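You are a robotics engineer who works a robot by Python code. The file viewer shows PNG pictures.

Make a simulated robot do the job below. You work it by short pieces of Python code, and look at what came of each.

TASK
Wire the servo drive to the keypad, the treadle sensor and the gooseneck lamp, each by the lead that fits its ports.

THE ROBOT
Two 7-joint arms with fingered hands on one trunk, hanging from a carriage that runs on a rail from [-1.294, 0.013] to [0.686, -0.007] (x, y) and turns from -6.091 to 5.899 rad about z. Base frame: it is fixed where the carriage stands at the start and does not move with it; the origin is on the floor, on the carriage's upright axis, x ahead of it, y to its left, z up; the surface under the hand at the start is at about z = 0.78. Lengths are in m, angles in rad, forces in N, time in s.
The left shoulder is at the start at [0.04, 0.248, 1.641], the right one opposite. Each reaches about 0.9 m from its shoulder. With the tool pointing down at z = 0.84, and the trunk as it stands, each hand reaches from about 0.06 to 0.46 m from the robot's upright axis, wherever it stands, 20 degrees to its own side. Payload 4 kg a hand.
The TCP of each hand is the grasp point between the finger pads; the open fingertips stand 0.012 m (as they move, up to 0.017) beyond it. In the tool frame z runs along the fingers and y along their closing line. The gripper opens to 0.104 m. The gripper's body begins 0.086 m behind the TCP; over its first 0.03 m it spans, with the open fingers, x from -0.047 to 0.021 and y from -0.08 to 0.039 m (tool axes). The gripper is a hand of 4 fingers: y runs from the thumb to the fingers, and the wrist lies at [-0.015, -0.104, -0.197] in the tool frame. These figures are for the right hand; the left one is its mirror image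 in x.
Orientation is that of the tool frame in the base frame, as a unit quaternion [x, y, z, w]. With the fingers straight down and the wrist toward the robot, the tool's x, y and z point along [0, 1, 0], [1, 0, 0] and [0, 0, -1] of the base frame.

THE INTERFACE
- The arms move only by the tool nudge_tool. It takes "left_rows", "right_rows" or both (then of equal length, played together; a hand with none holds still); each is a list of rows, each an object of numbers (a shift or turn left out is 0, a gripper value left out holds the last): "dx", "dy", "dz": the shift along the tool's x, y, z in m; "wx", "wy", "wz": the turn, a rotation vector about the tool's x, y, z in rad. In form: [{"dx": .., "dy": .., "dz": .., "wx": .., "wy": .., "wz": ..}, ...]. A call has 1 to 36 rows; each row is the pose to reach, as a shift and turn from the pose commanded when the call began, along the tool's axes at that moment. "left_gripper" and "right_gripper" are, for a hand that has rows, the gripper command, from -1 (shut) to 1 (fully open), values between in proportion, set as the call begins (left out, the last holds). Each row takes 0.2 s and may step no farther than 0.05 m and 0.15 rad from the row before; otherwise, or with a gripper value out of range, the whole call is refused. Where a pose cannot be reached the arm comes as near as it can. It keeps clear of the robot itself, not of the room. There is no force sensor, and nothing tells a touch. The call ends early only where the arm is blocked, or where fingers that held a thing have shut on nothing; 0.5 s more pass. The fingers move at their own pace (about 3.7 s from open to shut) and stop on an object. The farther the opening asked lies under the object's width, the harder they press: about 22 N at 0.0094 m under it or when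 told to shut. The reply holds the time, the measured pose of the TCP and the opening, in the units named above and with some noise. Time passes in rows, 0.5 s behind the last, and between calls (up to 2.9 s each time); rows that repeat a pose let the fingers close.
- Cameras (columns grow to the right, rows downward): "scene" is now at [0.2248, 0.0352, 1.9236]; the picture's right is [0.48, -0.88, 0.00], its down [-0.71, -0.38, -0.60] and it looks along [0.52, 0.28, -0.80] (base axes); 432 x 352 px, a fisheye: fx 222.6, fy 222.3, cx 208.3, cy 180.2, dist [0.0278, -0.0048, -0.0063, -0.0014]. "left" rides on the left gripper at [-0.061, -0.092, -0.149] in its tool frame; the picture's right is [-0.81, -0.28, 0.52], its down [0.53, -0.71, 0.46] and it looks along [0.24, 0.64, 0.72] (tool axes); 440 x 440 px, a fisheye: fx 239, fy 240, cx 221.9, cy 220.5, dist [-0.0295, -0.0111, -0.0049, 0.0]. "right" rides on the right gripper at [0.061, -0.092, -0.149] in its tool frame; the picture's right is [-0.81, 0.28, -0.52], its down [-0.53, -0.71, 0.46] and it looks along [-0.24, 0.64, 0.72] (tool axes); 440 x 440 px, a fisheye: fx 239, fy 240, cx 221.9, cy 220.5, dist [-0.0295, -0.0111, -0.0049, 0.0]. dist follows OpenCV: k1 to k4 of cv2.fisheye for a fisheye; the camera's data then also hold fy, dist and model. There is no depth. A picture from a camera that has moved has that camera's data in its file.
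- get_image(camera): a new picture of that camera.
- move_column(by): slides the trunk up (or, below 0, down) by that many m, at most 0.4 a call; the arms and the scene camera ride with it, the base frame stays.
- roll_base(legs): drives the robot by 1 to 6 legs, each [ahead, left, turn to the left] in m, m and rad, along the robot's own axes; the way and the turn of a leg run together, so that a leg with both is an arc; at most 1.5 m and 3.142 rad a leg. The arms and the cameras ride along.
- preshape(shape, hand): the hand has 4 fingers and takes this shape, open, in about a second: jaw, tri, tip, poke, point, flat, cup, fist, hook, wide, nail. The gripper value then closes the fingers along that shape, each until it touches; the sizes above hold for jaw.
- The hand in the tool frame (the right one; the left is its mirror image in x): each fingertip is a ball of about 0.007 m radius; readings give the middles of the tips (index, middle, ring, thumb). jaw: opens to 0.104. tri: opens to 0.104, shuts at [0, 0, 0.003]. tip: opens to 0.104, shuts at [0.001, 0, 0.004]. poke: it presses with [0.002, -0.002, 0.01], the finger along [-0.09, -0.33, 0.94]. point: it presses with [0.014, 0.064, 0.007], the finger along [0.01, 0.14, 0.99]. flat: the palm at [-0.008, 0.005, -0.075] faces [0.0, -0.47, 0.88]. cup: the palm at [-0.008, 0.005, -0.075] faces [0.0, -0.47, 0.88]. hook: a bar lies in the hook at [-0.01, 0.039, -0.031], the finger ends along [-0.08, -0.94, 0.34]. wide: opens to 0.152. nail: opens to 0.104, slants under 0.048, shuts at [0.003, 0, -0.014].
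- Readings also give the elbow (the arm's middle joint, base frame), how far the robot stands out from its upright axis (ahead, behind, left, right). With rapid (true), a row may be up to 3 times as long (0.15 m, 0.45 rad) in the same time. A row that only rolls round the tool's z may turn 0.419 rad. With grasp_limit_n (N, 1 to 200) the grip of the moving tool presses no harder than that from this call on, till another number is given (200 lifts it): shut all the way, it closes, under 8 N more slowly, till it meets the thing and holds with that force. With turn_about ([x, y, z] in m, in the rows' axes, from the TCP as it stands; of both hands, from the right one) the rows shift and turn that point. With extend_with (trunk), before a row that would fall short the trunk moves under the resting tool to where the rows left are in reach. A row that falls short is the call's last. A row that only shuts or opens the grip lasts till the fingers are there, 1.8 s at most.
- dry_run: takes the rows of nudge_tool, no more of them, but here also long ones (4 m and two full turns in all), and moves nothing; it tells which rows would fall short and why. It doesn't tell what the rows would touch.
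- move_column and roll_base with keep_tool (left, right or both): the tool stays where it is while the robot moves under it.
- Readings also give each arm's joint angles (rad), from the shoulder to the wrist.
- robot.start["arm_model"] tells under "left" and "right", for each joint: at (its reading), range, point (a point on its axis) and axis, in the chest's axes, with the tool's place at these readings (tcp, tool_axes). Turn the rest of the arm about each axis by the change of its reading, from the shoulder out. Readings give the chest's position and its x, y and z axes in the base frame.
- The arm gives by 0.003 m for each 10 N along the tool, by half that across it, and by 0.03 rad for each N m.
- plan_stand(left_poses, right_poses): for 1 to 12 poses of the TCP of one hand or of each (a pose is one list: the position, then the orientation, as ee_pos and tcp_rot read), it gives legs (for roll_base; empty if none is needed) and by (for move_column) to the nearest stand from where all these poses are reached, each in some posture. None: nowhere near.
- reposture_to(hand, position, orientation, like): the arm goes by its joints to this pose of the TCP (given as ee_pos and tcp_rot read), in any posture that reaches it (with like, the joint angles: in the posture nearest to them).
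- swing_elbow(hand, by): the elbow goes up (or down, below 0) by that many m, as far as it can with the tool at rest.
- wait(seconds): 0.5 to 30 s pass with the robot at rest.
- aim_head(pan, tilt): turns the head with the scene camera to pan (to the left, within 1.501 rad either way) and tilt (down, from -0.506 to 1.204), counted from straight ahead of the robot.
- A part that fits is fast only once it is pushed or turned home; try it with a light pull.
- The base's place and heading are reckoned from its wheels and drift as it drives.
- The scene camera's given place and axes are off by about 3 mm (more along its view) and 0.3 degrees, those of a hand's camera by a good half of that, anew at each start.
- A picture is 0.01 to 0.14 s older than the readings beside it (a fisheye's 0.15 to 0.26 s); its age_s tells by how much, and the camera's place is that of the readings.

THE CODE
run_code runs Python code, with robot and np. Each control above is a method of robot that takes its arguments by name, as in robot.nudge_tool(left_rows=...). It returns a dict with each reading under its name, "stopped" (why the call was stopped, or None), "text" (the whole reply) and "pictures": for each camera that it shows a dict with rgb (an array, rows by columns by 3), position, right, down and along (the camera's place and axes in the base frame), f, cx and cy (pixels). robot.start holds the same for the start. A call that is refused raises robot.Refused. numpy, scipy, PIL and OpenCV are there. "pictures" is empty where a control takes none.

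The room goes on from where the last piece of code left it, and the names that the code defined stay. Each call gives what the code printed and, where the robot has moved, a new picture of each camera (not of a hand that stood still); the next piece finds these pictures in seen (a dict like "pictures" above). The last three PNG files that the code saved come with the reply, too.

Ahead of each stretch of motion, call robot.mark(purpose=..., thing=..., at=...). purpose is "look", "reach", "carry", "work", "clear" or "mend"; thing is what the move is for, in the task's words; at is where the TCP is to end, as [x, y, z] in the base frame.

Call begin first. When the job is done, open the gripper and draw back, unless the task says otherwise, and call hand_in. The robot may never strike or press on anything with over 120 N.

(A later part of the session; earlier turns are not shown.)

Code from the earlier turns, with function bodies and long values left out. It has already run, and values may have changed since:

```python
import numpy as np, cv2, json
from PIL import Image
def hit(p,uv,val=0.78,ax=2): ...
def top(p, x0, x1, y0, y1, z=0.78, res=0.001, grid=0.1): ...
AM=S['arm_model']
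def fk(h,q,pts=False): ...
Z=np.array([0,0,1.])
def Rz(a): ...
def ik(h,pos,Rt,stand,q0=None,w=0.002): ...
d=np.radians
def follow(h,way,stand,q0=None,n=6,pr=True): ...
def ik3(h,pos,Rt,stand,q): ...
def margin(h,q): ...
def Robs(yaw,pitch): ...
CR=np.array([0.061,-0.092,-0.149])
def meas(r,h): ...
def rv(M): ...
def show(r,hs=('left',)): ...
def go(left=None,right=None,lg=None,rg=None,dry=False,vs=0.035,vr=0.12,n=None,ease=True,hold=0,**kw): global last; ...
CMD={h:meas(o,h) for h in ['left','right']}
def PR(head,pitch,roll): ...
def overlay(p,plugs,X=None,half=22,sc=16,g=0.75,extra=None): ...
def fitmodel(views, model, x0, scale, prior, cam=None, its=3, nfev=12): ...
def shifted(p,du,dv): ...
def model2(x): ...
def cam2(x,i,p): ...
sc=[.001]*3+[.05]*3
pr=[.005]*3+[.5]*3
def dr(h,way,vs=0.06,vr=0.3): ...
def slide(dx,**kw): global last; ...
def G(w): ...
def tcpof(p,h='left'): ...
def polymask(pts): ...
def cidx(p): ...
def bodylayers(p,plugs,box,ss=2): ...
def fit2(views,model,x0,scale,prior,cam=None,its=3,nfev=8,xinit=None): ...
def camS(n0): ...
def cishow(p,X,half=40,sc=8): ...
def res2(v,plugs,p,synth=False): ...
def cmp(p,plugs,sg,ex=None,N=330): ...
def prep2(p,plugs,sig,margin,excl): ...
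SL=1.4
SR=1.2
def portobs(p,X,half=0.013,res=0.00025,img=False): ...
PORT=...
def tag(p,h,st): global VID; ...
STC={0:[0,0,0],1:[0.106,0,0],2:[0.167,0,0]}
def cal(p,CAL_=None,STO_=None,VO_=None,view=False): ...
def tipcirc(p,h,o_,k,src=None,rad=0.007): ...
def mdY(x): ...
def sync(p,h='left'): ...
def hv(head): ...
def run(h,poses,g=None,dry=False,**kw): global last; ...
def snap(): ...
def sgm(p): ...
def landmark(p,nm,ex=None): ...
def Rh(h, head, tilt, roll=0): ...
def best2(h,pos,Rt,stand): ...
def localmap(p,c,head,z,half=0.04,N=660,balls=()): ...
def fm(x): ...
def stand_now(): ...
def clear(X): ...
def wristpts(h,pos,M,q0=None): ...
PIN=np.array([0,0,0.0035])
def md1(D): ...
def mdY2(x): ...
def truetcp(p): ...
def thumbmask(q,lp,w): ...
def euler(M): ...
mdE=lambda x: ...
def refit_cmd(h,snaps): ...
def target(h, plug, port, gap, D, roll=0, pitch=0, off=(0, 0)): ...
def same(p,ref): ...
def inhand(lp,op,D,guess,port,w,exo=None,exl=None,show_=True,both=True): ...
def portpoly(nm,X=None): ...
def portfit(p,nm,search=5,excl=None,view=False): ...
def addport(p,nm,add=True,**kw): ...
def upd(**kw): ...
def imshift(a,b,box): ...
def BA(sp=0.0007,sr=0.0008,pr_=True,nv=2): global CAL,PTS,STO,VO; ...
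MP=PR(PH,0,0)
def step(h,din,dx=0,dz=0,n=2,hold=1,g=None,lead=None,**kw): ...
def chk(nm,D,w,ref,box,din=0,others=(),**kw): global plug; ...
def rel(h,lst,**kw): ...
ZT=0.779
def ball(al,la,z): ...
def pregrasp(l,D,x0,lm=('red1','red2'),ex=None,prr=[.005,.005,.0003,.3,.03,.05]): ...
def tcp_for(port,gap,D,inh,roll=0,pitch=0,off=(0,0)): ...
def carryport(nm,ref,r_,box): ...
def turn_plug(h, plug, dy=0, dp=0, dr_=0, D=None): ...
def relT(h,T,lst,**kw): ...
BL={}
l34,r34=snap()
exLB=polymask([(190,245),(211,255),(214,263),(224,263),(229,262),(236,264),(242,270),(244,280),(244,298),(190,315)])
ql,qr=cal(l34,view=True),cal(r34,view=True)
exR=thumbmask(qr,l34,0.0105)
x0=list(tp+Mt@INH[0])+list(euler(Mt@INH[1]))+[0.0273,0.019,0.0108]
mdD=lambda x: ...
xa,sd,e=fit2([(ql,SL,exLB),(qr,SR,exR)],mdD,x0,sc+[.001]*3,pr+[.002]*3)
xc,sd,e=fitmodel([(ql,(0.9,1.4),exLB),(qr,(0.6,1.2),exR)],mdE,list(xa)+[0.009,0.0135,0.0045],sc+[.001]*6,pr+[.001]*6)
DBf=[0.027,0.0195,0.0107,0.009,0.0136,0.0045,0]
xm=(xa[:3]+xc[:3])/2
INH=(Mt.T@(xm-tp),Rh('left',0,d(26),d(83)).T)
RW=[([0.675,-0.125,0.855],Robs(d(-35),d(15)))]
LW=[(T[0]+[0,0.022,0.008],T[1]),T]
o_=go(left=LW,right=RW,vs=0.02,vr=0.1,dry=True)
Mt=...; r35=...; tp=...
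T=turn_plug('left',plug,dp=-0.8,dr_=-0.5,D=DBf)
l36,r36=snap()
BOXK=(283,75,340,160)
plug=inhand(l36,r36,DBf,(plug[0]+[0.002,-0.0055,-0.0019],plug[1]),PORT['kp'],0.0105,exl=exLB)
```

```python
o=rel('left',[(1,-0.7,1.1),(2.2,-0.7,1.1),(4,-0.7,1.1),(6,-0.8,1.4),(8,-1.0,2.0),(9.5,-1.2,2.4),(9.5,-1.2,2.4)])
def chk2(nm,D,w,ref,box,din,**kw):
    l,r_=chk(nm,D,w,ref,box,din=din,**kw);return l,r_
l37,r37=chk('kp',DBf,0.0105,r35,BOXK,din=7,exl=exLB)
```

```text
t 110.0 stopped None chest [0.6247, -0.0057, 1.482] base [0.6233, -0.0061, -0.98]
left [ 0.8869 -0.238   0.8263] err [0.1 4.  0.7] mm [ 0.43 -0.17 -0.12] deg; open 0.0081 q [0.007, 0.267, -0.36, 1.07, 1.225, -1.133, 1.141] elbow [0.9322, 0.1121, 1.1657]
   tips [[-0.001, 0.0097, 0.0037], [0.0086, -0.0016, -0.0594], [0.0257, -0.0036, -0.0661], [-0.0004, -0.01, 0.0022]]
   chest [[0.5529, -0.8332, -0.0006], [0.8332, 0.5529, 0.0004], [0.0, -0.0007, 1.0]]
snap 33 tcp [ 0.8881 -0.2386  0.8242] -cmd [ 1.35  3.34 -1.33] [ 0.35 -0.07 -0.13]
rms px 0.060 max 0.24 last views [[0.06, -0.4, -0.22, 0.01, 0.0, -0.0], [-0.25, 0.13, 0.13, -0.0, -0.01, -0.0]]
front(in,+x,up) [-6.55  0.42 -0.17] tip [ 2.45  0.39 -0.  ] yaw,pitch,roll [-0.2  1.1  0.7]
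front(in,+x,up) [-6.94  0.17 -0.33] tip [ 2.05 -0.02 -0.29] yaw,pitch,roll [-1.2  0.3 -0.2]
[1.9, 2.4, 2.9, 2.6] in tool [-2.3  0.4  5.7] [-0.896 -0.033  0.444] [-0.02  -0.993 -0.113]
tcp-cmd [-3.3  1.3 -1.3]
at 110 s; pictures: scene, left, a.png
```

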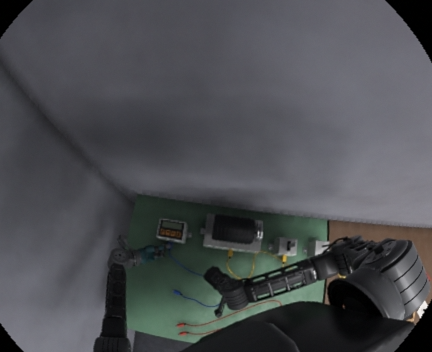

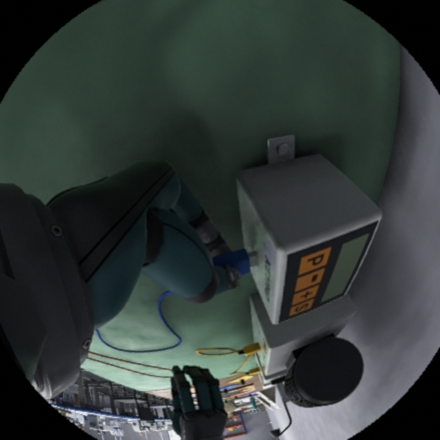

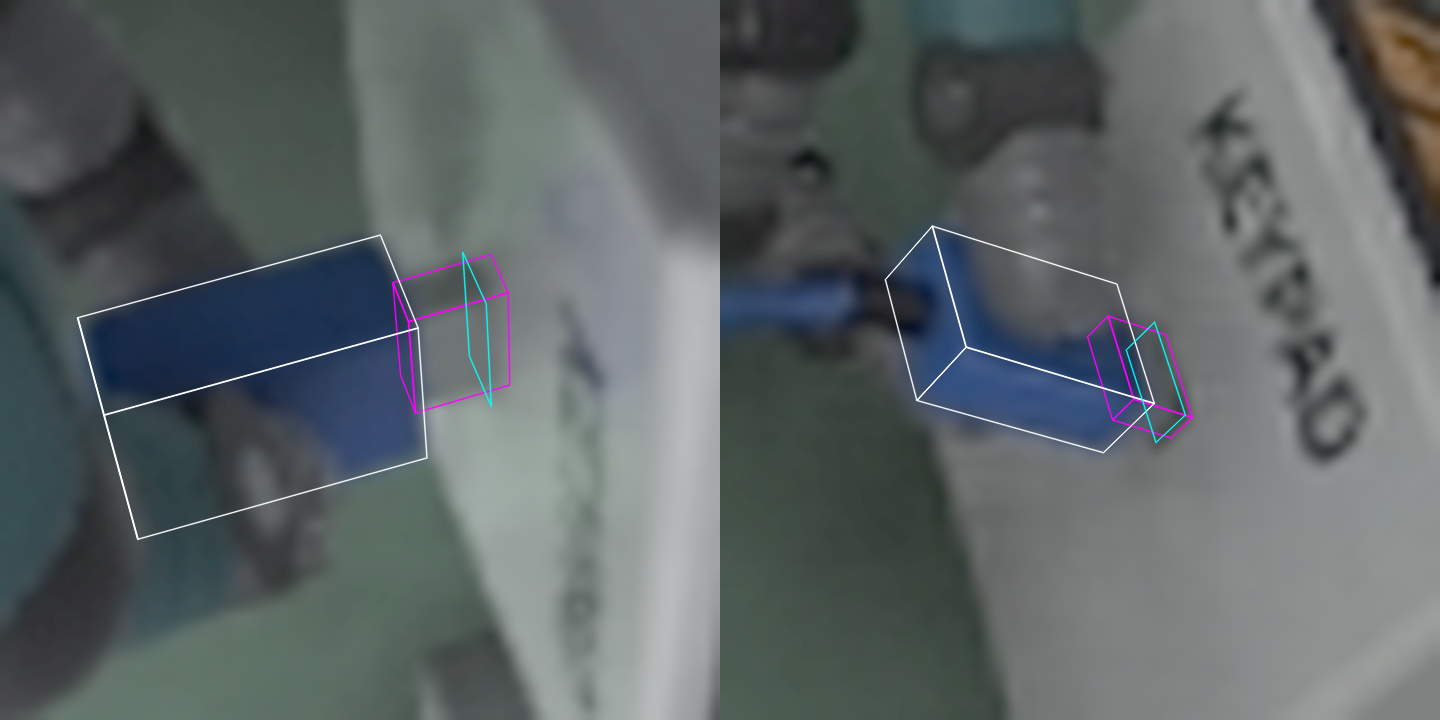

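```python
o=rel('left',[(2.5,-0.3,0.5),(5,-0.6,1.0),(7.5,-0.9,1.4),(10,-1.2,1.8),(12.5,-1.5,2.2),(12.5,-1.5,2.2)])
l38,r38=chk('kp',DBf,0.0105,r35,BOXK,din=5,exl=exLB)
Image.fromarray(np.hstack([overlay(cal(p),[],PORT['kp']+[0,0.008,0],half=25,sc=9,g=0.5) for p in (l37,l38,r38)])).save('b.png')
```

```text
t 111.4 stopped None chest [0.6252, -0.0026, 1.4812] base [0.6233, -0.0061, -0.98]
left [ 0.8864 -0.2422  0.8269] err [ 1.3 12.3 -0.9] mm [ 1.   -0.04 -0.34] deg; open 0.0091 q [0.026, 0.257, -0.367, 1.056, 1.215, -1.138, 1.155] elbow [0.9345, 0.1054, 1.1654]
   tips [[-0.0011, 0.0118, 0.0044], [0.0086, -0.0016, -0.0594], [0.0257, -0.0036, -0.0661], [0.0008, -0.0091, 0.0019]]
   chest [[0.553, -0.8332, -0.002], [0.8332, 0.553, 0.0016], [-0.0002, -0.0025, 1.0]]
snap 34 tcp [ 0.8875 -0.2424  0.826 ] -cmd [ 2.38 12.09 -1.72] [ 0.95 -0.08 -0.37]
rms px 0.060 max 0.24 last views [[-0.16, 0.09, 0.09, -0.0, -0.0, -0.0], [-0.7, 0.21, 0.29, -0.01, -0.02, -0.01]]
front(in,+x,up) [-4.38 -0.66  0.76] tip [ 4.6  -0.68  1.29] yaw,pitch,roll [-0.1  3.4  0.3]
front(in,+x,up) [-4.46 -1.57  0.34] tip [ 4.52 -2.01  0.68] yaw,pitch,roll [-2.8  2.2 -0.5]
[3.0, 3.8, 3.7, 2.9] in tool [-0.9  1.8  5.9] [-0.891 -0.08   0.446] [ 0.02  -0.99  -0.139]
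tcp-cmd [-12.1   2.3  -1.7]
at 111 s; pictures: scene, left, a.png, b.png
```

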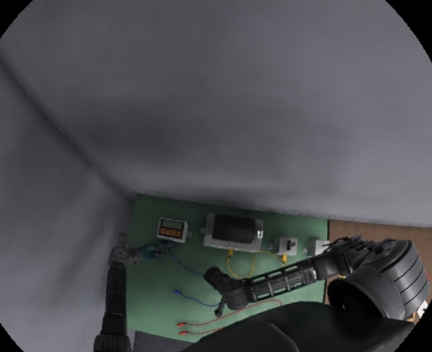

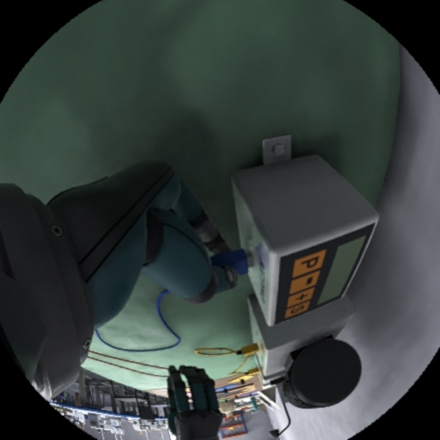

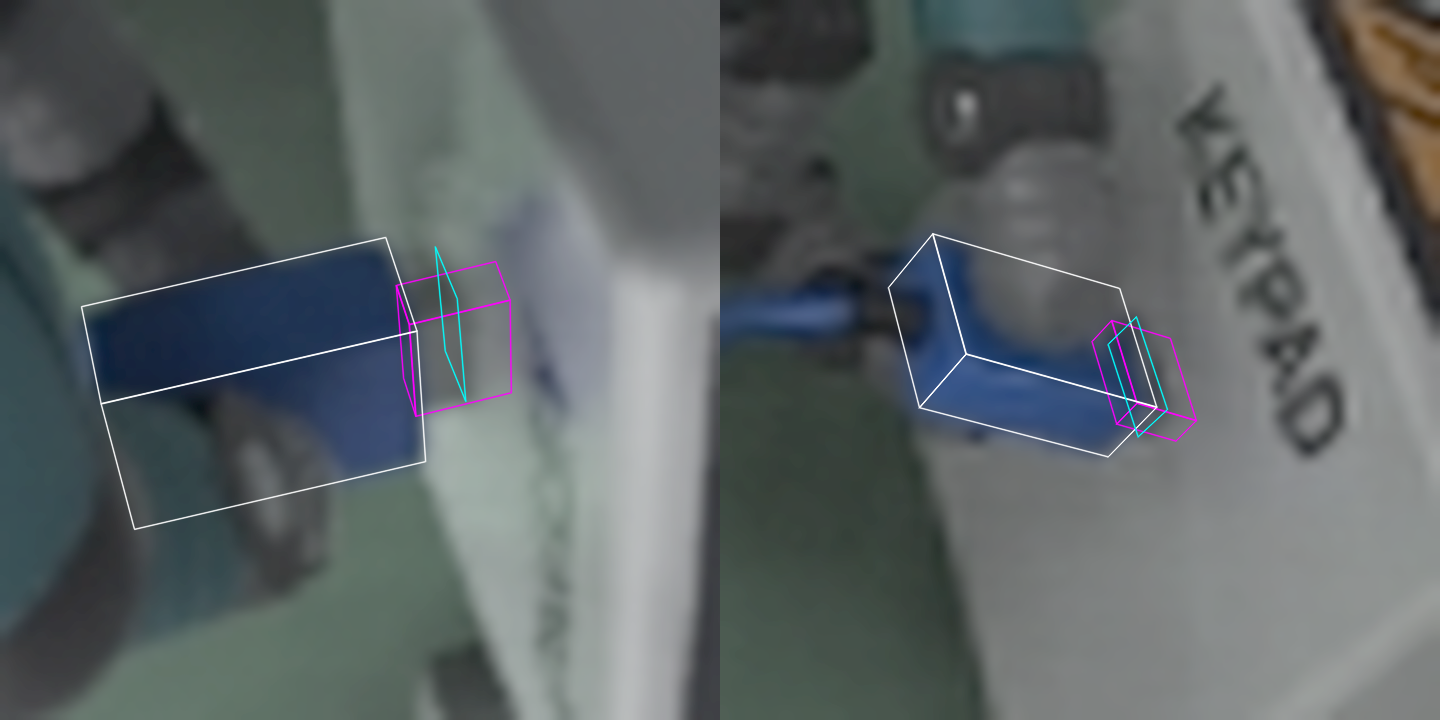

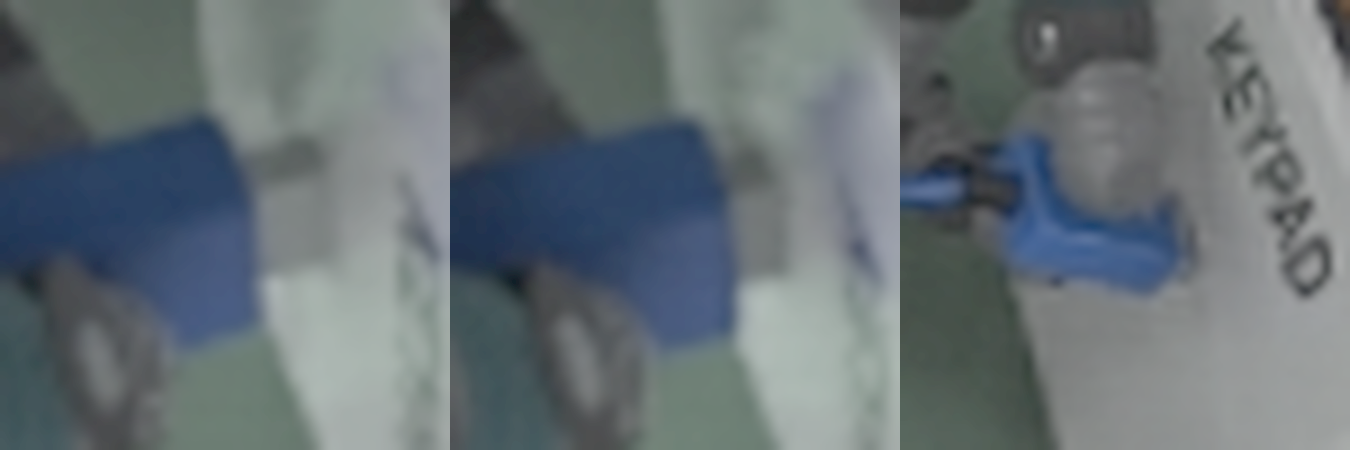

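```python
o=rel('left',[(0,-0.3,1.0),(0,-0.7,2.0),(0,-0.3,2.4),(0,-0.3,2.4)])
l39,r39=chk('kp',DBf,0.0105,r35,BOXK,din=2,exl=exLB,show_=False)
Image.fromarray(np.hstack([overlay(cal(p),[],PORT['kp']+[0,0.008,0],half=25,sc=9,g=0.5) for p in (l38,l39,r39)])).save('b.png')
```

```text
t 112.3 stopped None chest [0.625, -0.0031, 1.4812] base [0.6233, -0.0061, -0.98]
left [ 0.8872 -0.2444  0.8278] err [ 2.4 10.1 -2.4] mm [ 0.91 -0.17 -0.34] deg; open 0.0091 q [0.026, 0.257, -0.368, 1.063, 1.211, -1.138, 1.162] elbow [0.9328, 0.1055, 1.1659]
   tips [[-0.0011, 0.0118, 0.0044], [0.0086, -0.0016, -0.0594], [0.0257, -0.0036, -0.0661], [0.0, -0.0089, 0.0018]]
   chest [[0.5528, -0.8333, -0.0016], [0.8333, 0.5528, 0.001], [0.0, -0.0019, 1.0]]
snap 35 tcp [ 0.8861 -0.2462  0.8275] -cmd [ 1.3   8.21 -2.7 ] [ 0.9  -0.19 -0.29]
rms px 0.060 max 0.24 last views [[-0.68, 0.39, 0.38, -0.01, -0.02, -0.01], [-0.02, -1.08, -0.56, 0.03, 0.0, -0.01]]
front(in,+x,up) [ 1.8  -1.25  2.06] tip [10.77 -1.85  2.51] yaw,pitch,roll [-3.8  2.8  4.5]
front(in,+x,up) [ 0.1  -1.3   1.56] tip [ 9.08 -1.73  1.71] yaw,pitch,roll [-2.7  1.   2.4]
[4.7, 5.1, 3.5, 2.7] in tool [-2.9  2.   5.3] [-0.876 -0.069  0.477] [ 0.034 -0.996 -0.081]
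tcp-cmd [-8.2  1.2 -2.7]
at 112 s; pictures: scene, b.png
```

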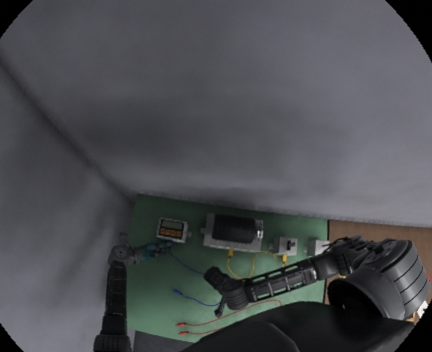

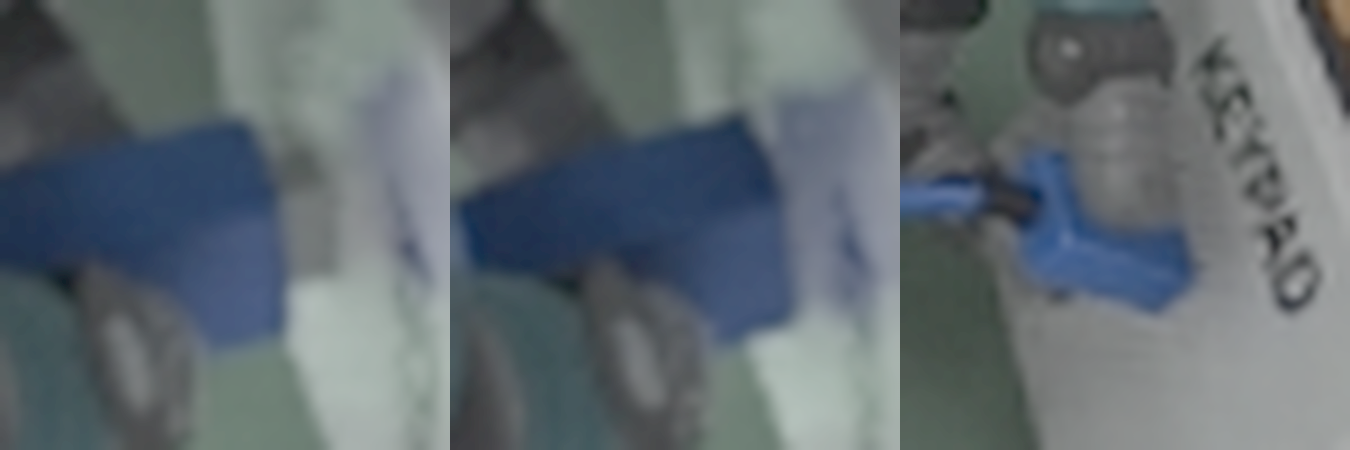

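```python
o=rel('left',[(-4,0.8,-1.4),(-8,1.6,-2.8),(-11,2.1,-3.9),(-13.5,2.5,-4.6),(-13.5,2.5,-4.6)])
l40,r40=chk('kp',DBf,0.0105,r35,BOXK,din=-1,exl=exLB,show_=False)
Image.fromarray(np.hstack([overlay(cal(p),[],PORT['kp']+[0,0.008,0],half=25,sc=9,g=0.5) for p in (l39,l40,r40)])).save('b.png')
q=cal(r40,view=True);X=hit(q,(115,132),0.789);print(X)
x,sd,e=fit2([(q,SR,None)],md1(DBf),list(X)+[d(-15),0,d(90)],sc,[.005,.005,.0003,.3,.02,.1]);print(e,x[:3],np.degrees(x[3:]));BL['blue1']=x
Image.fromarray(top(q,0.35,1.0,-0.35,0.2,z=0.782)).save('a.png')
```

```text
t 113.4 stopped None chest [0.6241, -0.0068, 1.4817] base [0.6233, -0.0062, -0.98]
left [ 0.8863 -0.2433  0.8274] err [-1.2 -2.3  1.8] mm [ 0.03 -0.2  -0.21] deg; open 0.0091 q [0.009, 0.262, -0.358, 1.07, 1.225, -1.131, 1.14] elbow [0.9318, 0.1154, 1.1646]
   tips [[-0.0011, 0.0118, 0.0044], [0.0086, -0.0016, -0.0594], [0.0257, -0.0036, -0.0661], [-0.0017, -0.0106, 0.0026]]
   chest [[0.5527, -0.8334, 0.0003], [0.8334, 0.5527, -0.0004], [0.0002, 0.0005, 1.0]]
snap 36 tcp [ 0.8863 -0.2434  0.827 ] -cmd [-1.21 -2.43  1.45] [-0.09 -0.14 -0.04]
rms px 0.060 max 0.24 last views [[-0.03, -1.06, -0.55, 0.03, 0.0, -0.01], [0.04, -0.14, -0.08, 0.0, 0.0, -0.0]]
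front(in,+x,up) [ 1.07 -1.03  1.57] tip [10.06 -1.46  1.7 ] yaw,pitch,roll [-2.7  0.8  2.6]
front(in,+x,up) [-0.63 -1.36  1.25] tip [ 8.36 -1.9   1.3 ] yaw,pitch,roll [-3.4  0.3  1.6]
[4.3, 4.8, 3.5, 2.7] in tool [-4.7  1.7  6.3] [-0.875 -0.028  0.483] [-0.013 -0.996 -0.083]
tcp-cmd [ 2.4 -1.2  1.4]
[ 0.8326 -0.05    0.789 ]
[2.1] [ 0.829  -0.0488  0.7891] [-15.7632   1.1255  90.024 ]
at 113 s; pictures: scene, right, left, b.png, a.png
```

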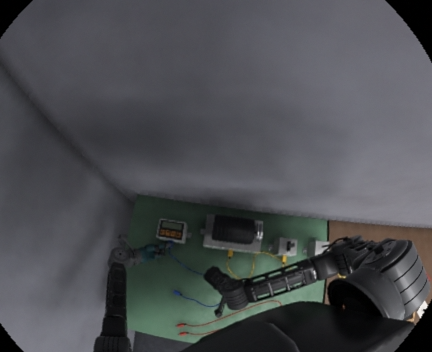

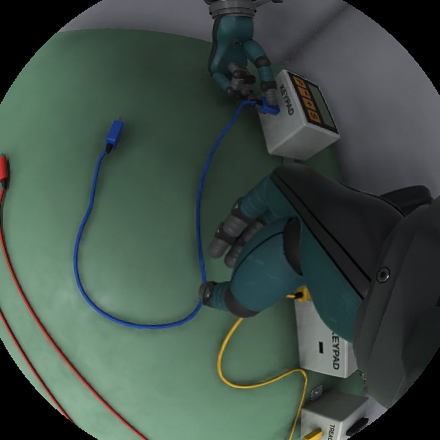

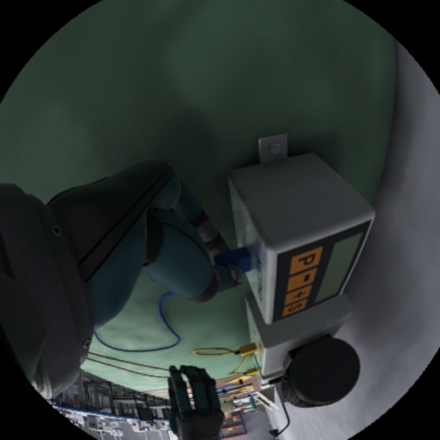

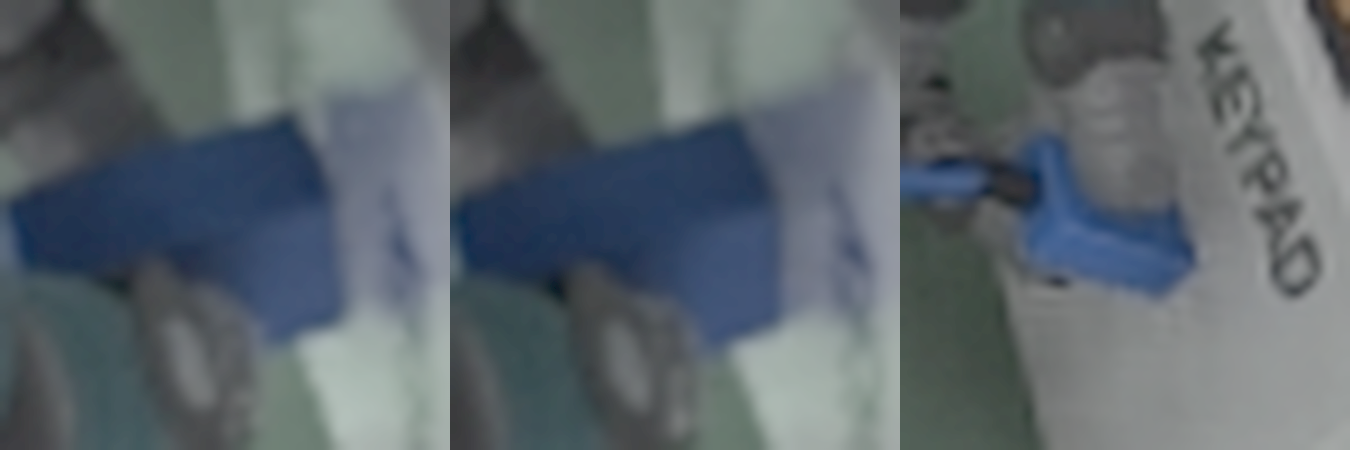

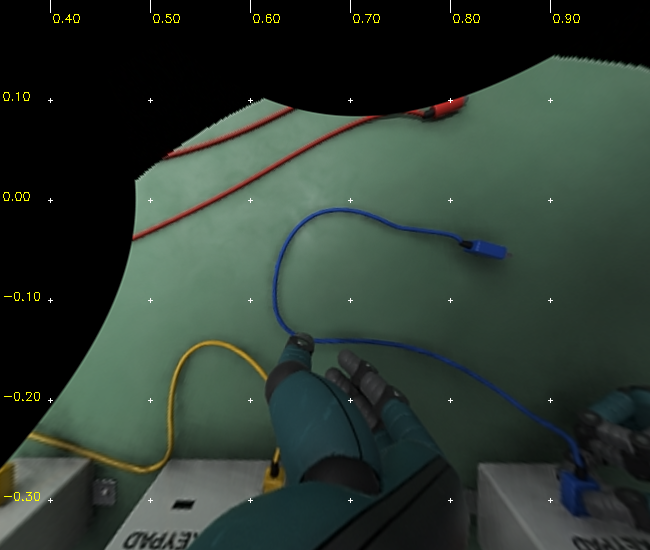

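```python
robot.mark(purpose="clear",thing="blue lead's plug at the keypad",at=[0.935,-0.213,0.848])
o=rel('left',[(3,-0.6,1.3),(3,-0.6,1.6),(3,-0.6,1.6)],g=G(0.021))
p0,M0=CMD['left']
o=go(left=[(p0+[0.024,0.007,0.0015],M0),(p0+[0.047,0.032,0.02],M0)],vs=0.018)
x=BL['blue1']
for tt,ph in ((25,-6),(30,-6)):
    M=Rh('right',x[3],d(tt),d(ph));g0=np.array([x[0],x[1],ZT+0.012])-hv(x[3])[0]*0.005-M@PIN
    print(tt);dr('right',[(g0+Z*0.04,M),(g0,M),([0.72,-0.07,0.88],Rh('right',d(-50),d(tt),d(35))),([0.553,-0.17,0.86],Rh('right',d(-90),d(tt),d(82))),([0.553,-0.255,0.828],Rh('right',d(-90),d(tt),d(82)))],vr=0.2)
for nm in ('red1','red2'):
    for tt in (10,22):
        M=Rh('right',d(22),d(tt),0);print(nm,tt);dr('right',[(PTS[nm]+Z*0.05,M),(PTS[nm]+Z*0.008,M)],vr=0.2)
        M=Rh('left',d(22),d(tt),0);dr('left',[([0.9,-0.05,0.88],Rh('left',d(-50),d(tt),d(30))),(PTS[nm]+Z*0.05,M),(PTS[nm]+Z*0.008,M)],vr=0.2)
```

```text
t 114.5 stopped None chest [0.6243, -0.0065, 1.4817] base [0.6233, -0.0061, -0.98]
left [ 0.888  -0.2437  0.8289] err [1.1 0.3 1.7] mm [ 0.1   0.05 -0.32] deg; open 0.0213 q [0.01, 0.262, -0.36, 1.075, 1.222, -1.134, 1.147] elbow [0.9318, 0.1154, 1.1646]
   tips [[-0.0004, 0.0178, 0.0036], [0.0076, -0.0045, -0.0511], [0.0256, -0.0072, -0.0568], [-0.0008, -0.0179, 0.0043]]
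   chest [[0.5529, -0.8333, 0.0], [0.8333, 0.5529, 0.0], [0.0, 0.0, 1.0]]
t 116.1 stopped None chest [0.6242, -0.0064, 1.4817] base [0.6233, -0.0061, -0.98]
left [ 0.9337 -0.2113  0.8511] err [-0.2  0.7  3.9] mm [ 0.17 -0.11 -0.02] deg; open 0.0211 q [-0.037, 0.363, -0.297, 1.166, 1.278, -1.213, 1.138] elbow [0.9521, 0.1425, 1.1736]
   tips [[-0.0004, 0.0178, 0.0036], [0.0076, -0.0042, -0.0475], [0.0251, -0.0068, -0.0563], [-0.0008, -0.0179, 0.0043]]
["left joints allow a turn about the tool's z of: [1.571, -0.873]"]
25
19 rows: right hand would fall short: row 6, 7, 8, 9 (row 6: the arm would meet the robot's body; short by 0.004 m and 0.07 rad; another posture of the arm reaches the last pose; with extend_with the robot looks for a place from which the rows are in reach)
30
20 rows: right hand would fall short: row 7, 8, 9, 10, 16 (row 7: the arm would meet the robot's body; short by 0.005 m and 0.14 rad; another posture of the arm reaches the last pose; with extend_with the robot looks for a place from which the rows are in reach)
red1 10
6 rows: right hand would fall short: row 4, 5, 6 (row 4: the arm would meet the robot's body; short by 0.01 m and 0.035 rad; no clear posture reaches the last pose from here; it does with the tool turned by [0.471, -0.209, 0.07] rad about the base axes; with extend_with the robot looks for a place from which the rows are in reach)
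13 rows: left hand would fall short: row 12, 13 (row 12: the arm would meet the robot's body; short by 0.018 m and 0.209 rad; another posture of the arm reaches the last pose; with extend_with the robot looks for a place from which the rows are in reach)
red1 22
6 rows: right hand would fall short: row 5, 6 (row 5: the arm would meet the robot's body; short by 0.007 m and 0.07 rad; the last pose is in reach with the trunk moved by -0.1 m; with extend_with the robot looks for a place from which the rows are in reach)
14 rows: left hand would fall short: row 11, 12, 13, 14 (row 11: the arm would meet the robot's body; short by 0.021 m and 0.105 rad; another posture of the arm reaches the last pose; with extend_with the robot looks for a place from which the rows are in reach)
red2 10
5 rows: right hand would fall short: row 4, 5 (row 4: the arm would meet the robot's body; short by 0.014 m and 0.087 rad; the last pose is in reach with the trunk moved by -0.15 m; with extend_with the robot looks for a place from which the rows are in reach)
13 rows: left hand would fall short: row 12, 13 (row 12: the arm would meet the robot's body; short by 0.017 m and 0.209 rad; another posture of the arm reaches the last pose; with extend_with the robot looks for a place from which the rows are in reach)
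red2 22
5 rows: right hand would fall short: row 5 (row 5: the arm would meet the robot's body; short by 0.033 m and 0.035 rad; the last pose is in reach with the trunk moved by -0.05 m; with extend_with the robot looks for a place from which the rows are in reach)
14 rows: left hand would fall short: row 11, 12, 13, 14 (row 11: the arm would meet the robot's body; short by 0.015 m and 0.105 rad; another posture of the arm reaches the last pose; with extend_with the robot looks for a place from which the rows are in reach)
at 116 s; pictures: scene, left
```

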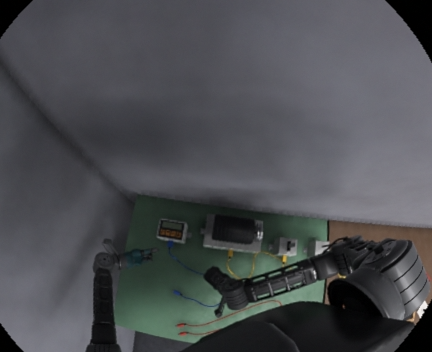

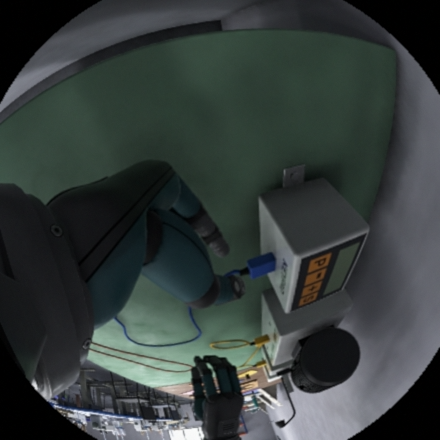

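```python
for hd,tt,ph in ((-16,25,-3),(-16,25,0),(-16,20,-6),(-16,20,-3),(-20,25,-6),(-20,22,-5),(-16,15,-6)):
    M=Rh('right',d(hd),d(tt),d(ph));g0=np.array([x[0],x[1],ZT+0.012])-hv(x[3])[0]*0.005-M@PIN
    print(hd,tt,ph,end=' ');dr('right',[(g0+Z*0.04,M),(g0,M)],vr=0.1)
for sh in ([-0.055,0,0],[0,0,0.06],[-0.055,0,0.06]):
    M=Rh('right',d(-13),d(26),d(-7));g0=np.array([x[0],x[1],ZT+0.012])-hv(x[3])[0]*0.005-M@PIN+sh
    print(sh,end=' ');dr('right',[(g0+Z*0.04,M),(g0,M)],vr=0.1)
    print(np.round(ik('right',g0,M,stand_now(),[-0.2,0,-1.2,1,-1.2,-1.1,2.4])[0],2))
```

```text
-16 25 -3 15 rows: right hand would fall short: row 13, 14, 15 (row 13: the arm would meet the robot's body; short by 0.003 m and 0.07 rad; the last pose is in reach with the trunk moved by -0.15 m; with extend_with the robot looks for a place from which the rows are in reach)
-16 25 0 15 rows: right hand would fall short: row 14, 15 (row 14: the arm would meet the robot's body; short by 0.004 m and 0.105 rad; the last pose is in reach with the trunk moved by -0.1 m; with extend_with the robot looks for a place from which the rows are in reach)
-16 20 -6 15 rows: right hand would fall short: row 12, 13, 14, 15 (row 12: the arm would meet the robot's body; short by 0.004 m and 0.07 rad; no clear posture reaches the last pose from here; it does with the tool turned by [0.471, -0.122, 0.175] rad about the base axes; with extend_with the robot looks for a place from which the rows are in reach)
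-16 20 -3 15 rows: right hand would fall short: row 13, 14, 15 (row 13: the arm would meet the robot's body; short by 0.005 m and 0.122 rad; the last pose is in reach with the trunk moved by -0.15 m; with extend_with the robot looks for a place from which the rows are in reach)
-20 25 -6 16 rows: right hand would fall short: row 13, 14, 15, 16 (row 13: the arm would meet the robot's body; short by 0.004 m and 0.087 rad; no clear posture reaches the last pose from here; it does with the tool turned by [0.454, -0.14, 0.227] rad about the base axes; with extend_with the robot looks for a place from which the rows are in reach)
-20 22 -5 15 rows: right hand would fall short: row 12, 13, 14, 15 (row 12: the arm would meet the robot's body; short by 0.005 m and 0.087 rad; no clear posture reaches the last pose from here; it does with the tool turned by [0.454, -0.157, 0.192] rad about the base axes; with extend_with the robot looks for a place from which the rows are in reach)
-16 15 -6 14 rows: right hand would fall short: row 11, 12, 13, 14 (row 11: the arm would meet the robot's body; short by 0.006 m and 0.105 rad; no clear posture reaches the last pose from here; it does with the tool turned by [0.489, -0.122, 0.14] rad about the base axes; with extend_with the robot looks for a place from which the rows are in reach)
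[-0.055, 0, 0] 15 rows: right hand would fall short: row 15 (row 15: the arm would meet the robot's body; short by 0.021 m and 0.017 rad; the last pose is in reach with the trunk moved by -0.05 m; with extend_with the robot looks for a place from which the rows are in reach)
[-0.31 -0.21 -1.24  0.78 -1.31 -1.36  2.83]
[0, 0, 0.06] 15 rows: right hand would fall short: row 15 (row 15: the arm would meet the robot's body; short by 0.04 m and 0.035 rad; the last pose is in reach with the trunk moved by -0.1 m; with extend_with the robot looks for a place from which the rows are in reach)
[-0.32 -0.24 -1.23  0.98 -1.3  -1.42  2.62]
[-0.055, 0, 0.06] 15 rows: every row is in reach
[-0.4  -0.09 -1.24  1.15 -1.32 -1.43  2.61]
at 116 s; pictures: scene
```

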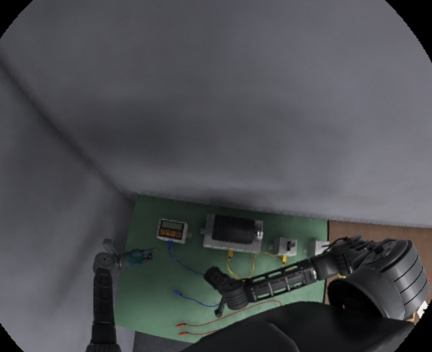

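```python
sh=np.array([-0.055,0,0.08])
M=Rh('right',x[3],d(26),d(-6));g0=np.array([x[0],x[1],ZT+0.012])-hv(x[3])[0]*0.005-M@PIN
RoL=Robs(d(-145),d(15))
dr('right',[(g0+sh+Z*0.04,M),(g0+sh,M),(sh+[0.72,-0.07,0.88],Rh('right',d(-50),d(26),d(35))),(sh+[0.553,-0.17,0.86],Rh('right',d(-90),d(26),d(82))),(sh+[0.553,-0.255,0.828],Rh('right',d(-90),d(26),d(82)))],vr=0.2)
LW=[([0.94,-0.15,0.955],RoL)];RW=[(g0+sh+Z*0.04-hv(x[3])[0]*0.01,M)]
o_=go(left=LW,right=RW,dry=True)
if 'every row is in reach' in o_:
    robot.mark(purpose="reach",thing="blue lead's second plug",at=[float(v) for v in g0])
    last=robot.preshape(shape='tip',hand='right')
    o=go(left=LW,right=RW,rg=G(0.022))
    o=slide(0.055);STAND=5;STC[5]=[0.68,0,0]
    o=robot.move_column(by=-0.08);last=o
    for h in CMD: CMD[h]=meas(o,h)
    show(o,('left','right'))
```

```text
20 rows: right hand would fall short: row 15, 16, 17, 18, 19, 20 (row 15: joint 1, 7 at its end (1 is at the shoulder); short by 0.03 m and 0.14 rad; another posture of the arm reaches the last pose; with extend_with the robot looks for a place from which the rows are in reach)
29 rows: every row is in reach
left fingertips at the last pose, as now bent (base frame): [[0.927, -0.159, 0.948], [0.939, -0.161, 1.003], [0.949, -0.175, 1.012], [0.955, -0.139, 0.958]]
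right fingertips at the last pose, as now bent (base frame): [[0.76, -0.063, 0.914], [0.745, -0.059, 0.907], [0.729, -0.056, 0.904], [0.764, -0.028, 0.909]]
t 123.3 stopped None chest [0.625, -0.0061, 1.4809] base [0.6233, -0.0061, -0.98]
left [ 0.9394 -0.1493  0.9566] err [-0.6  0.7  1.6] mm [-0.05  0.08 -0.15] deg; open 0.0211 q [0.031, 0.86, -0.766, 2.039, 0.883, -1.127, -0.775] elbow [1.0668, 0.2022, 1.2522]
   tips [[-0.0004, 0.0178, 0.0036], [0.0076, -0.0042, -0.0475], [0.0251, -0.0068, -0.0563], [-0.0008, -0.0179, 0.0043]]
right [ 0.7582 -0.0447  0.9137] err [ 0.  -0.7 -0.4] mm [-0.01 -0.17  0.1 ] deg; open 0.0219 q [-0.445, -0.014, -1.314, 1.403, -1.286, -1.566, 2.51] elbow [0.3975, -0.0484, 1.185]
   tips [[-0.0004, 0.0182, 0.0039], [-0.0088, -0.004, -0.0466], [-0.025, -0.0069, -0.0547], [0.0002, -0.019, 0.0028]]
["left joints allow a turn about the tool's z of: [3.491, -2.443]", "right joints allow a turn about the tool's z of: [0.349, -4.887]"]
t 124.5 stopped None chest [0.6807, -0.0068, 1.4802] base [0.6857, -0.0064, -0.985]
left [ 0.9953 -0.1511  0.9561] err [0. 0. 0.] mm [0. 0. 0.] deg; open 0.0211 q [0.031, 0.86, -0.766, 2.037, 0.883, -1.127, -0.775] elbow [1.1176, 0.2027, 1.2515]
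   tips [[-0.0004, 0.0178, 0.0036], [0.0076, -0.0042, -0.0475], [0.0251, -0.0068, -0.0563], [-0.0008, -0.0179, 0.0043]]
right [ 0.8149 -0.0445  0.9131] err [0. 0. 0.] mm [0. 0. 0.] deg; open 0.0219 q [-0.445, -0.012, -1.314, 1.405, -1.285, -1.566, 2.51] elbow [0.4491, -0.0485, 1.1843]
   tips [[-0.0004, 0.0182, 0.0039], [-0.0088, -0.004, -0.0466], [-0.025, -0.0069, -0.0547], [0.0002, -0.019, 0.0028]]
head pan, tilt: [-0.45, 1.197]
t 126.1 stopped None chest [0.6803, -0.0069, 1.4012] base [0.686, -0.0064, -0.985]
left [ 0.9952 -0.1506  0.8773] err [0. 0. 0.] mm [0. 0. 0.] deg; open 0.0211 q [0.031, 0.86, -0.764, 2.039, 0.883, -1.127, -0.773] elbow [1.1184, 0.2059, 1.1757]
   tips [[-0.0004, 0.0178, 0.0036], [0.0076, -0.0042, -0.0475], [0.0251, -0.0068, -0.0563], [-0.0008, -0.0179, 0.0043]]
right [ 0.8137 -0.0437  0.8326] err [0. 0. 0.] mm [0. 0. 0.] deg; open 0.0219 q [-0.447, -0.014, -1.312, 1.405, -1.288, -1.564, 2.508] elbow [0.452, -0.0504, 1.1055]
   tips [[-0.0004, 0.0182, 0.0039], [-0.0088, -0.004, -0.0466], [-0.025, -0.0069, -0.0547], [0.0002, -0.019, 0.0028]]
at 126 s; pictures: scene, right, left
```

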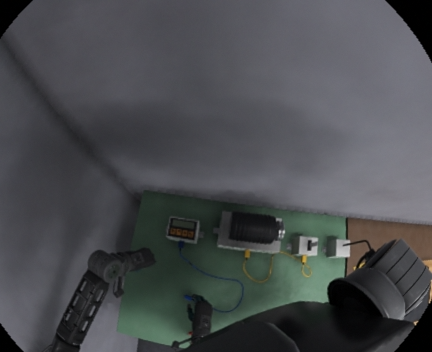

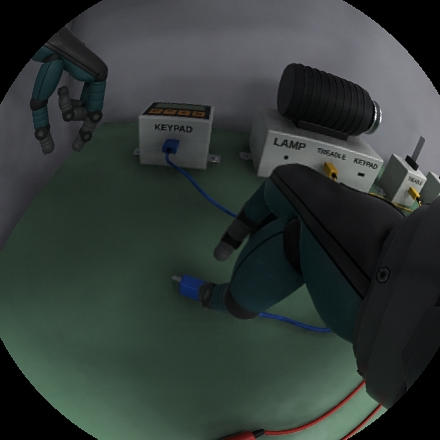

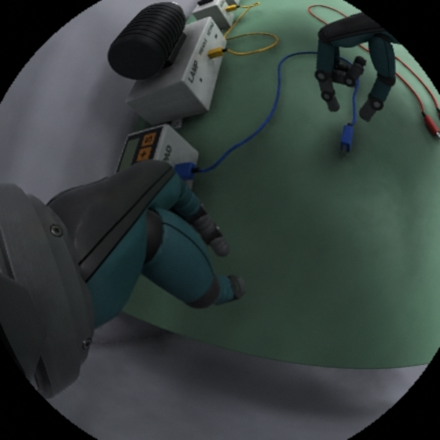

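```python
l41,r41=snap()
def scan(h,pos,Mt,st):
    rg=np.array(AM[h]['range'])
    for q3 in np.arange(-2.4,1.7,0.4):
        q,P=ik3(h,pos,Mt,st,[-0.3,0.4,q3,1.6,0.5,-1.0,2.0])
        if q is None: continue
        if q[5]>0: q[4]+=np.pi;q[5]*=-1;q[6]+=np.pi
        q[4]=(q[4]+np.pi)%(2*np.pi)-np.pi;q[6]%=2*np.pi
        print('  ',np.round(q,2),'elbow',np.round(P[3],2),'margin %.2f'%margin(h,q))
Mf=Rh('right',d(-90),d(26),d(82))
for hd in (-56.4,-80):
    print(hd);scan('right',[0.553,-0.24,0.826],Mf,(0.68,d(hd),1.401))
```

```text
snap 37 tcp [ 0.9938 -0.1499  0.8765] -cmd [-1.45  0.73 -0.79] [-0.01  0.    0.  ]
-56.4
   [ 0.48  0.95 -2.4   1.84 -1.16 -1.2   5.28] elbow [ 0.33 -0.37  1.21] margin -2.28
   [ 0.18  1.07 -2.    1.84 -1.28 -1.02  5.21] elbow [ 0.28 -0.34  1.22] margin -2.21
   [-0.15  1.11 -1.6   1.84 -1.38 -0.88  5.17] elbow [ 0.25 -0.3   1.23] margin -2.17
   [-0.48  1.08 -1.2   1.84 -1.48 -0.74  5.14] elbow [ 0.23 -0.26  1.24] margin -2.14
   [-0.79  0.97 -0.8   1.84 -1.63 -0.56  5.14] elbow [ 0.21 -0.21  1.25] margin -2.13
   [-1.05  0.73 -0.4   1.84 -2.01 -0.29  5.3 ] elbow [ 0.21 -0.12  1.25] margin -2.30
   [-1.16  0.25 -0.    1.84  2.04 -0.28  0.9 ] elbow [0.28 0.01 1.25] margin -0.00
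   [-1.05 -0.3   0.4   1.84  1.44 -0.79  1.07] elbow [0.42 0.09 1.22] margin 0.10
   [-0.79 -0.63  0.8   1.84  1.19 -1.15  0.95] elbow [0.54 0.08 1.19] margin -0.23
   [-0.48 -0.79  1.2   1.84  1.   -1.38  0.83] elbow [0.61 0.03 1.17] margin -0.39
   [-0.15 -0.83  1.6   1.84  0.84 -1.56  0.7 ] elbow [ 0.66 -0.02  1.16] margin -0.43
-80
   [ 0.77  0.94 -2.4   1.86 -1.18 -0.73  5.12] elbow [ 0.22 -0.25  1.24] margin -2.12
   [ 0.46  1.06 -2.    1.86 -1.24 -0.55  5.01] elbow [ 0.19 -0.2   1.23] margin -2.01
   [ 0.13  1.1  -1.6   1.86 -1.28 -0.41  4.91] elbow [ 0.18 -0.15  1.23] margin -1.91
   [-0.2   1.07 -1.2   1.86 -1.28 -0.27  4.79] elbow [ 0.17 -0.11  1.22] margin -1.78
   [-0.51  0.96 -0.8   1.86 -1.06 -0.1   4.41] elbow [ 0.18 -0.05  1.21] margin -1.41
   [-0.77  0.71 -0.4   1.86  1.24 -0.2   1.86] elbow [0.22 0.04 1.2 ] margin 0.38
   [-0.88  0.21 -0.    1.86  1.21 -0.65  1.47] elbow [0.34 0.13 1.18] margin 0.27
   [-0.77 -0.34  0.4   1.86  0.97 -1.12  1.16] elbow [0.5  0.13 1.16] margin 0.06
   [-0.51 -0.67  0.8   1.86  0.74 -1.4   0.91] elbow [0.61 0.06 1.16] margin -0.27
   [-0.2  -0.82  1.2   1.86  0.55 -1.55  0.7 ] elbow [ 0.65 -0.01  1.16] margin -0.42
   [ 0.13 -0.86  1.6   1.86  0.37 -1.64  0.52] elbow [ 0.67 -0.07  1.17] margin -0.46
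at 126 s; pictures: none, as the robot has not moved
```

```python
for n in ('drL','drK'): addport(l41,n);addport(r41,n)
upd()
refit_cmd('left',[l41]);refit_cmd('right',[r41])
def mirror(m): return np.roll(m[:,::-1],5,axis=1)
exr=cv2.dilate(mirror(polymask([(200,262),(218,277),(236,279),(243,282),(246,292),(245,304),(240,310),(200,318)])).astype(np.uint8),np.ones((3,3),np.uint8))>0
x,sd,e=fit2([(cal(l41,view=True),SL,None),(cal(r41,view=True),SR,exr)],md1(DBf),BL['blue1'],sc,[.005,.005,.002,.3,.03,.1]);print(e,x[:3],np.degrees(x[3:]));BL['blue1']=x
Image.fromarray(np.hstack([overlay(cal(p,view=True),md1(DBf)(x),half=30,sc=8,g=0.5) for p in (l41,r41)])).save('a.png')
M=Rh('right',x[3],d(26),d(-6));g0=np.array([x[0],x[1],ZT+0.0118])-hv(x[3])[0]*0.005-M@PIN
CW=[(g0+Z*0.04,M),([0.79,-0.06,0.87],Rh('right',d(40),d(22),d(5))),([0.71,-0.07,0.885],Rh('right',d(115),d(15),d(20))),([0.61,-0.09,0.885],Rh('right',d(190),d(15),d(45))),([0.56,-0.135,0.875],Rh('right',d(250),d(24),d(72))),([0.552,-0.175,0.852],Mf)]
dr('right',[(g0,M)]+CW+[([0.553,-0.255,0.828],Mf)],vr=0.22)
q=follow('right',[('w%d'%i,)+w for i,w in enumerate(CW)],stand_now(),last['right_joint angles'])
```

```text
drL left [200.47  79.54] shift [0.16 0.18] contrast,res [111.4   2. ]
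drL right [285.67 157.04] shift [-0.48  0.48] contrast,res [101.9   6.5]
drK left [215.6   35.81] shift [0.23 0.62] contrast,res [131.7   2.5]
drK right [360.69 174.12] shift [-0.64  0.57] contrast,res [135.8   6.4]
rms px 0.061 max 0.24 last views [[-0.07, 0.14, -0.2, 0.01, -0.0, -0.01], [0.23, -0.45, -0.44, 0.01, 0.02, -0.0]]
left [-0.26  0.96  0.13  0.05  0.06 -0.02] sd [0.36 0.36 0.47 0.06 0.05 0.06]
right [ 1.41 -0.05  3.53  0.04 -0.02  0.  ] sd [0.39 0.52 0.46 0.06 0.05 0.05]
kp [ 0.8836 -0.2633  0.8239] [0.8 1.  0.6]
drL [ 0.7083 -0.2617  0.8236] [0.7 0.8 0.5]
drT [ 0.6331 -0.2611  0.8236] [0.8 0.8 0.5]
trd [ 0.4021 -0.2586  0.8234] [0.9 0.8 0.6]
lamp [ 0.2421 -0.2566  0.8238] [1.2 1.1 0.8]
drK [ 0.5577 -0.2602  0.8234] [0.8 0.8 0.5]
cmd frame [-0.0063  0.0001  0.0014] resid [[0.0, 0.0, 0.0]]
cmd frame [-0.0334 -0.0359 -0.0269] resid [[0.0, 0.0, 0.0]]
[2.4, 2.6] [ 0.829  -0.0491  0.7884] [-17.098   -0.6471  91.5538]
27 rows: right hand would fall short: row 17, 18, 19, 20, 21, 22, 23, 24, 25, 26, 27 (row 17: joint 7 at its end (1 is at the shoulder); short by 0.007 m and 2.478 rad; another posture of the arm reaches the last pose; with extend_with the robot looks for a place from which the rows are in reach)
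   w0 [-0.43 -0.04 -1.29  1.4  -1.28 -1.57  2.5 ] err 0.0000 elb [ 0.46 -0.04  1.1 ] wr [0.76 0.1  0.99]
   w1 [-0.18  0.53 -1.42  2.05 -0.64 -1.08  1.63] err 0.0000 elb [ 0.35 -0.21  1.11] wr [ 0.67 -0.05  1.06]
   w2 [ 0.48  0.6  -1.74  2.17  0.51 -1.16  0.38] err 0.0000 elb [ 0.44 -0.36  1.15] wr [ 0.71 -0.14  1.1 ]
   w3 [ 0.68  0.22 -2.26  2.12  0.52 -1.71 -0.27] err 0.0000 elb [ 0.56 -0.35  1.14] wr [ 0.66 -0.02  1.09]
   w4 [ 0.41  0.57 -2.52  2.03 -0.65 -1.8  -1.05] err 0.0000 elb [ 0.41 -0.33  1.13] wr [ 0.47 -0.    1.03]
   w5 [ 0.44  0.83 -2.52  1.9  -1.1  -1.41 -1.07] err 0.0000 elb [ 0.35 -0.36  1.18] wr [ 0.4  -0.08  0.98]
at 126 s; pictures: scene, a.png
```

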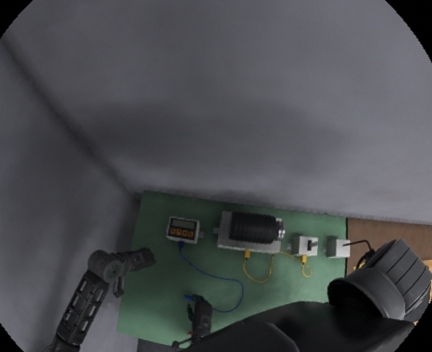

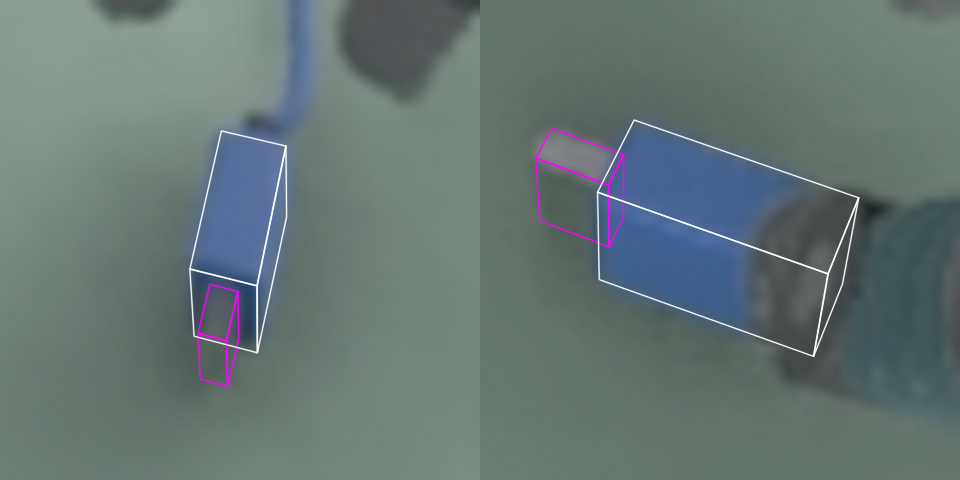

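```python
def rows_of(h,poses):
    p0,M0=CMD[h];rows=[];wp=np.zeros(3)
    for p,M in poses:
        a=M0.T@(p-p0);w=rv(M0.T@M);n=np.linalg.norm(w)
        if n>1:
            w2=w*(1-2*np.pi/n)
            if np.linalg.norm(w2-wp)<np.linalg.norm(w-wp): w=w2
        wp=w;rows.append(dict(zip(['dx','dy','dz','wx','wy','wz'],[float(x) for x in np.r_[a,w]])))
    return rows
st=stand_now();Cc=np.array([st[0],-0.0069,st[2]])
qa=ik3('right',g0+Z*0.045+[0,0.0069,0],M,st,last['right_joint angles'])[0]
qb=ik3('right',[0.552,-0.15+0.0069,0.865],Mf,st,[-0.48,1.08,-1.3,1.84,-1.48,-0.74,-1.14])[0];print(qa,qb)
JP=[]
for s in np.linspace(0,1,7):
    fp,fM,P=fk('right',qa+(qb-qa)*s,True);fp=Rz(st[1])@fp+Cc;fM=Rz(st[1])@fM;P=P@Rz(st[1]).T+Cc;u,_,vt=np.linalg.svd(fM);JP.append((fp,u@vt))
    print(np.round(fp,3),'nose',np.round(fM@[0.9,0,0.44],2),'y',np.round(fM[:,1],2),'elb',np.round(P[3],2),'wr',np.round(P[5],2),'cam',np.round(fp+fM@CR,2))
dr('right',[(g0,M)]+CW+[([0.553,-0.255,0.828],Mf)],vr=0.22)
```

```text
[-0.4339 -0.0405 -1.312   1.3978 -1.2734 -1.5905  2.5041] [-0.6031  1.0173 -1.3     1.9164 -1.5204 -0.9179 -1.2816]
[ 0.823 -0.047  0.839] nose [ 0.96 -0.29 -0.  ] y [-0.29 -0.95  0.1 ] elb [ 0.46 -0.05  1.1 ] wr [0.76 0.1  1.  ] cam [0.84 0.06 0.99]
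[ 0.754 -0.056  0.805] nose [ 0.88  0.18 -0.45] y [ 0.31 -0.92  0.24] elb [ 0.41 -0.07  1.11] wr [0.7  0.08 0.97] cam [0.77 0.08 0.93]
[ 0.683 -0.079  0.79 ] nose [ 0.4   0.41 -0.82] y [ 0.82 -0.57  0.12] elb [ 0.36 -0.1   1.12] wr [0.63 0.06 0.96] cam [0.67 0.08 0.88]
[ 0.624 -0.112  0.796] nose [-0.2   0.24 -0.95] y [ 0.97 -0.07 -0.22] elb [ 0.31 -0.13  1.14] wr [0.56 0.04 0.95] cam [0.56 0.05 0.86]
[ 0.586 -0.143  0.816] nose [-0.57 -0.25 -0.79] y [ 0.73  0.29 -0.62] elb [ 0.27 -0.16  1.16] wr [0.5  0.01 0.96] cam [ 0.46 -0.02  0.88]
[ 0.567 -0.157  0.842] nose [-0.49 -0.77 -0.41] y [ 0.26  0.32 -0.91] elb [ 0.24 -0.2   1.2 ] wr [ 0.45 -0.02  0.97] cam [ 0.41 -0.09  0.92]
[ 0.552 -0.15   0.865] nose [ 0. -1. -0.] y [-0.14 -0.   -0.99] elb [ 0.22 -0.24  1.24] wr [ 0.4  -0.05  0.99] cam [ 0.41 -0.14  0.98]
27 rows: every row is in reach
at 126 s; pictures: scene
```

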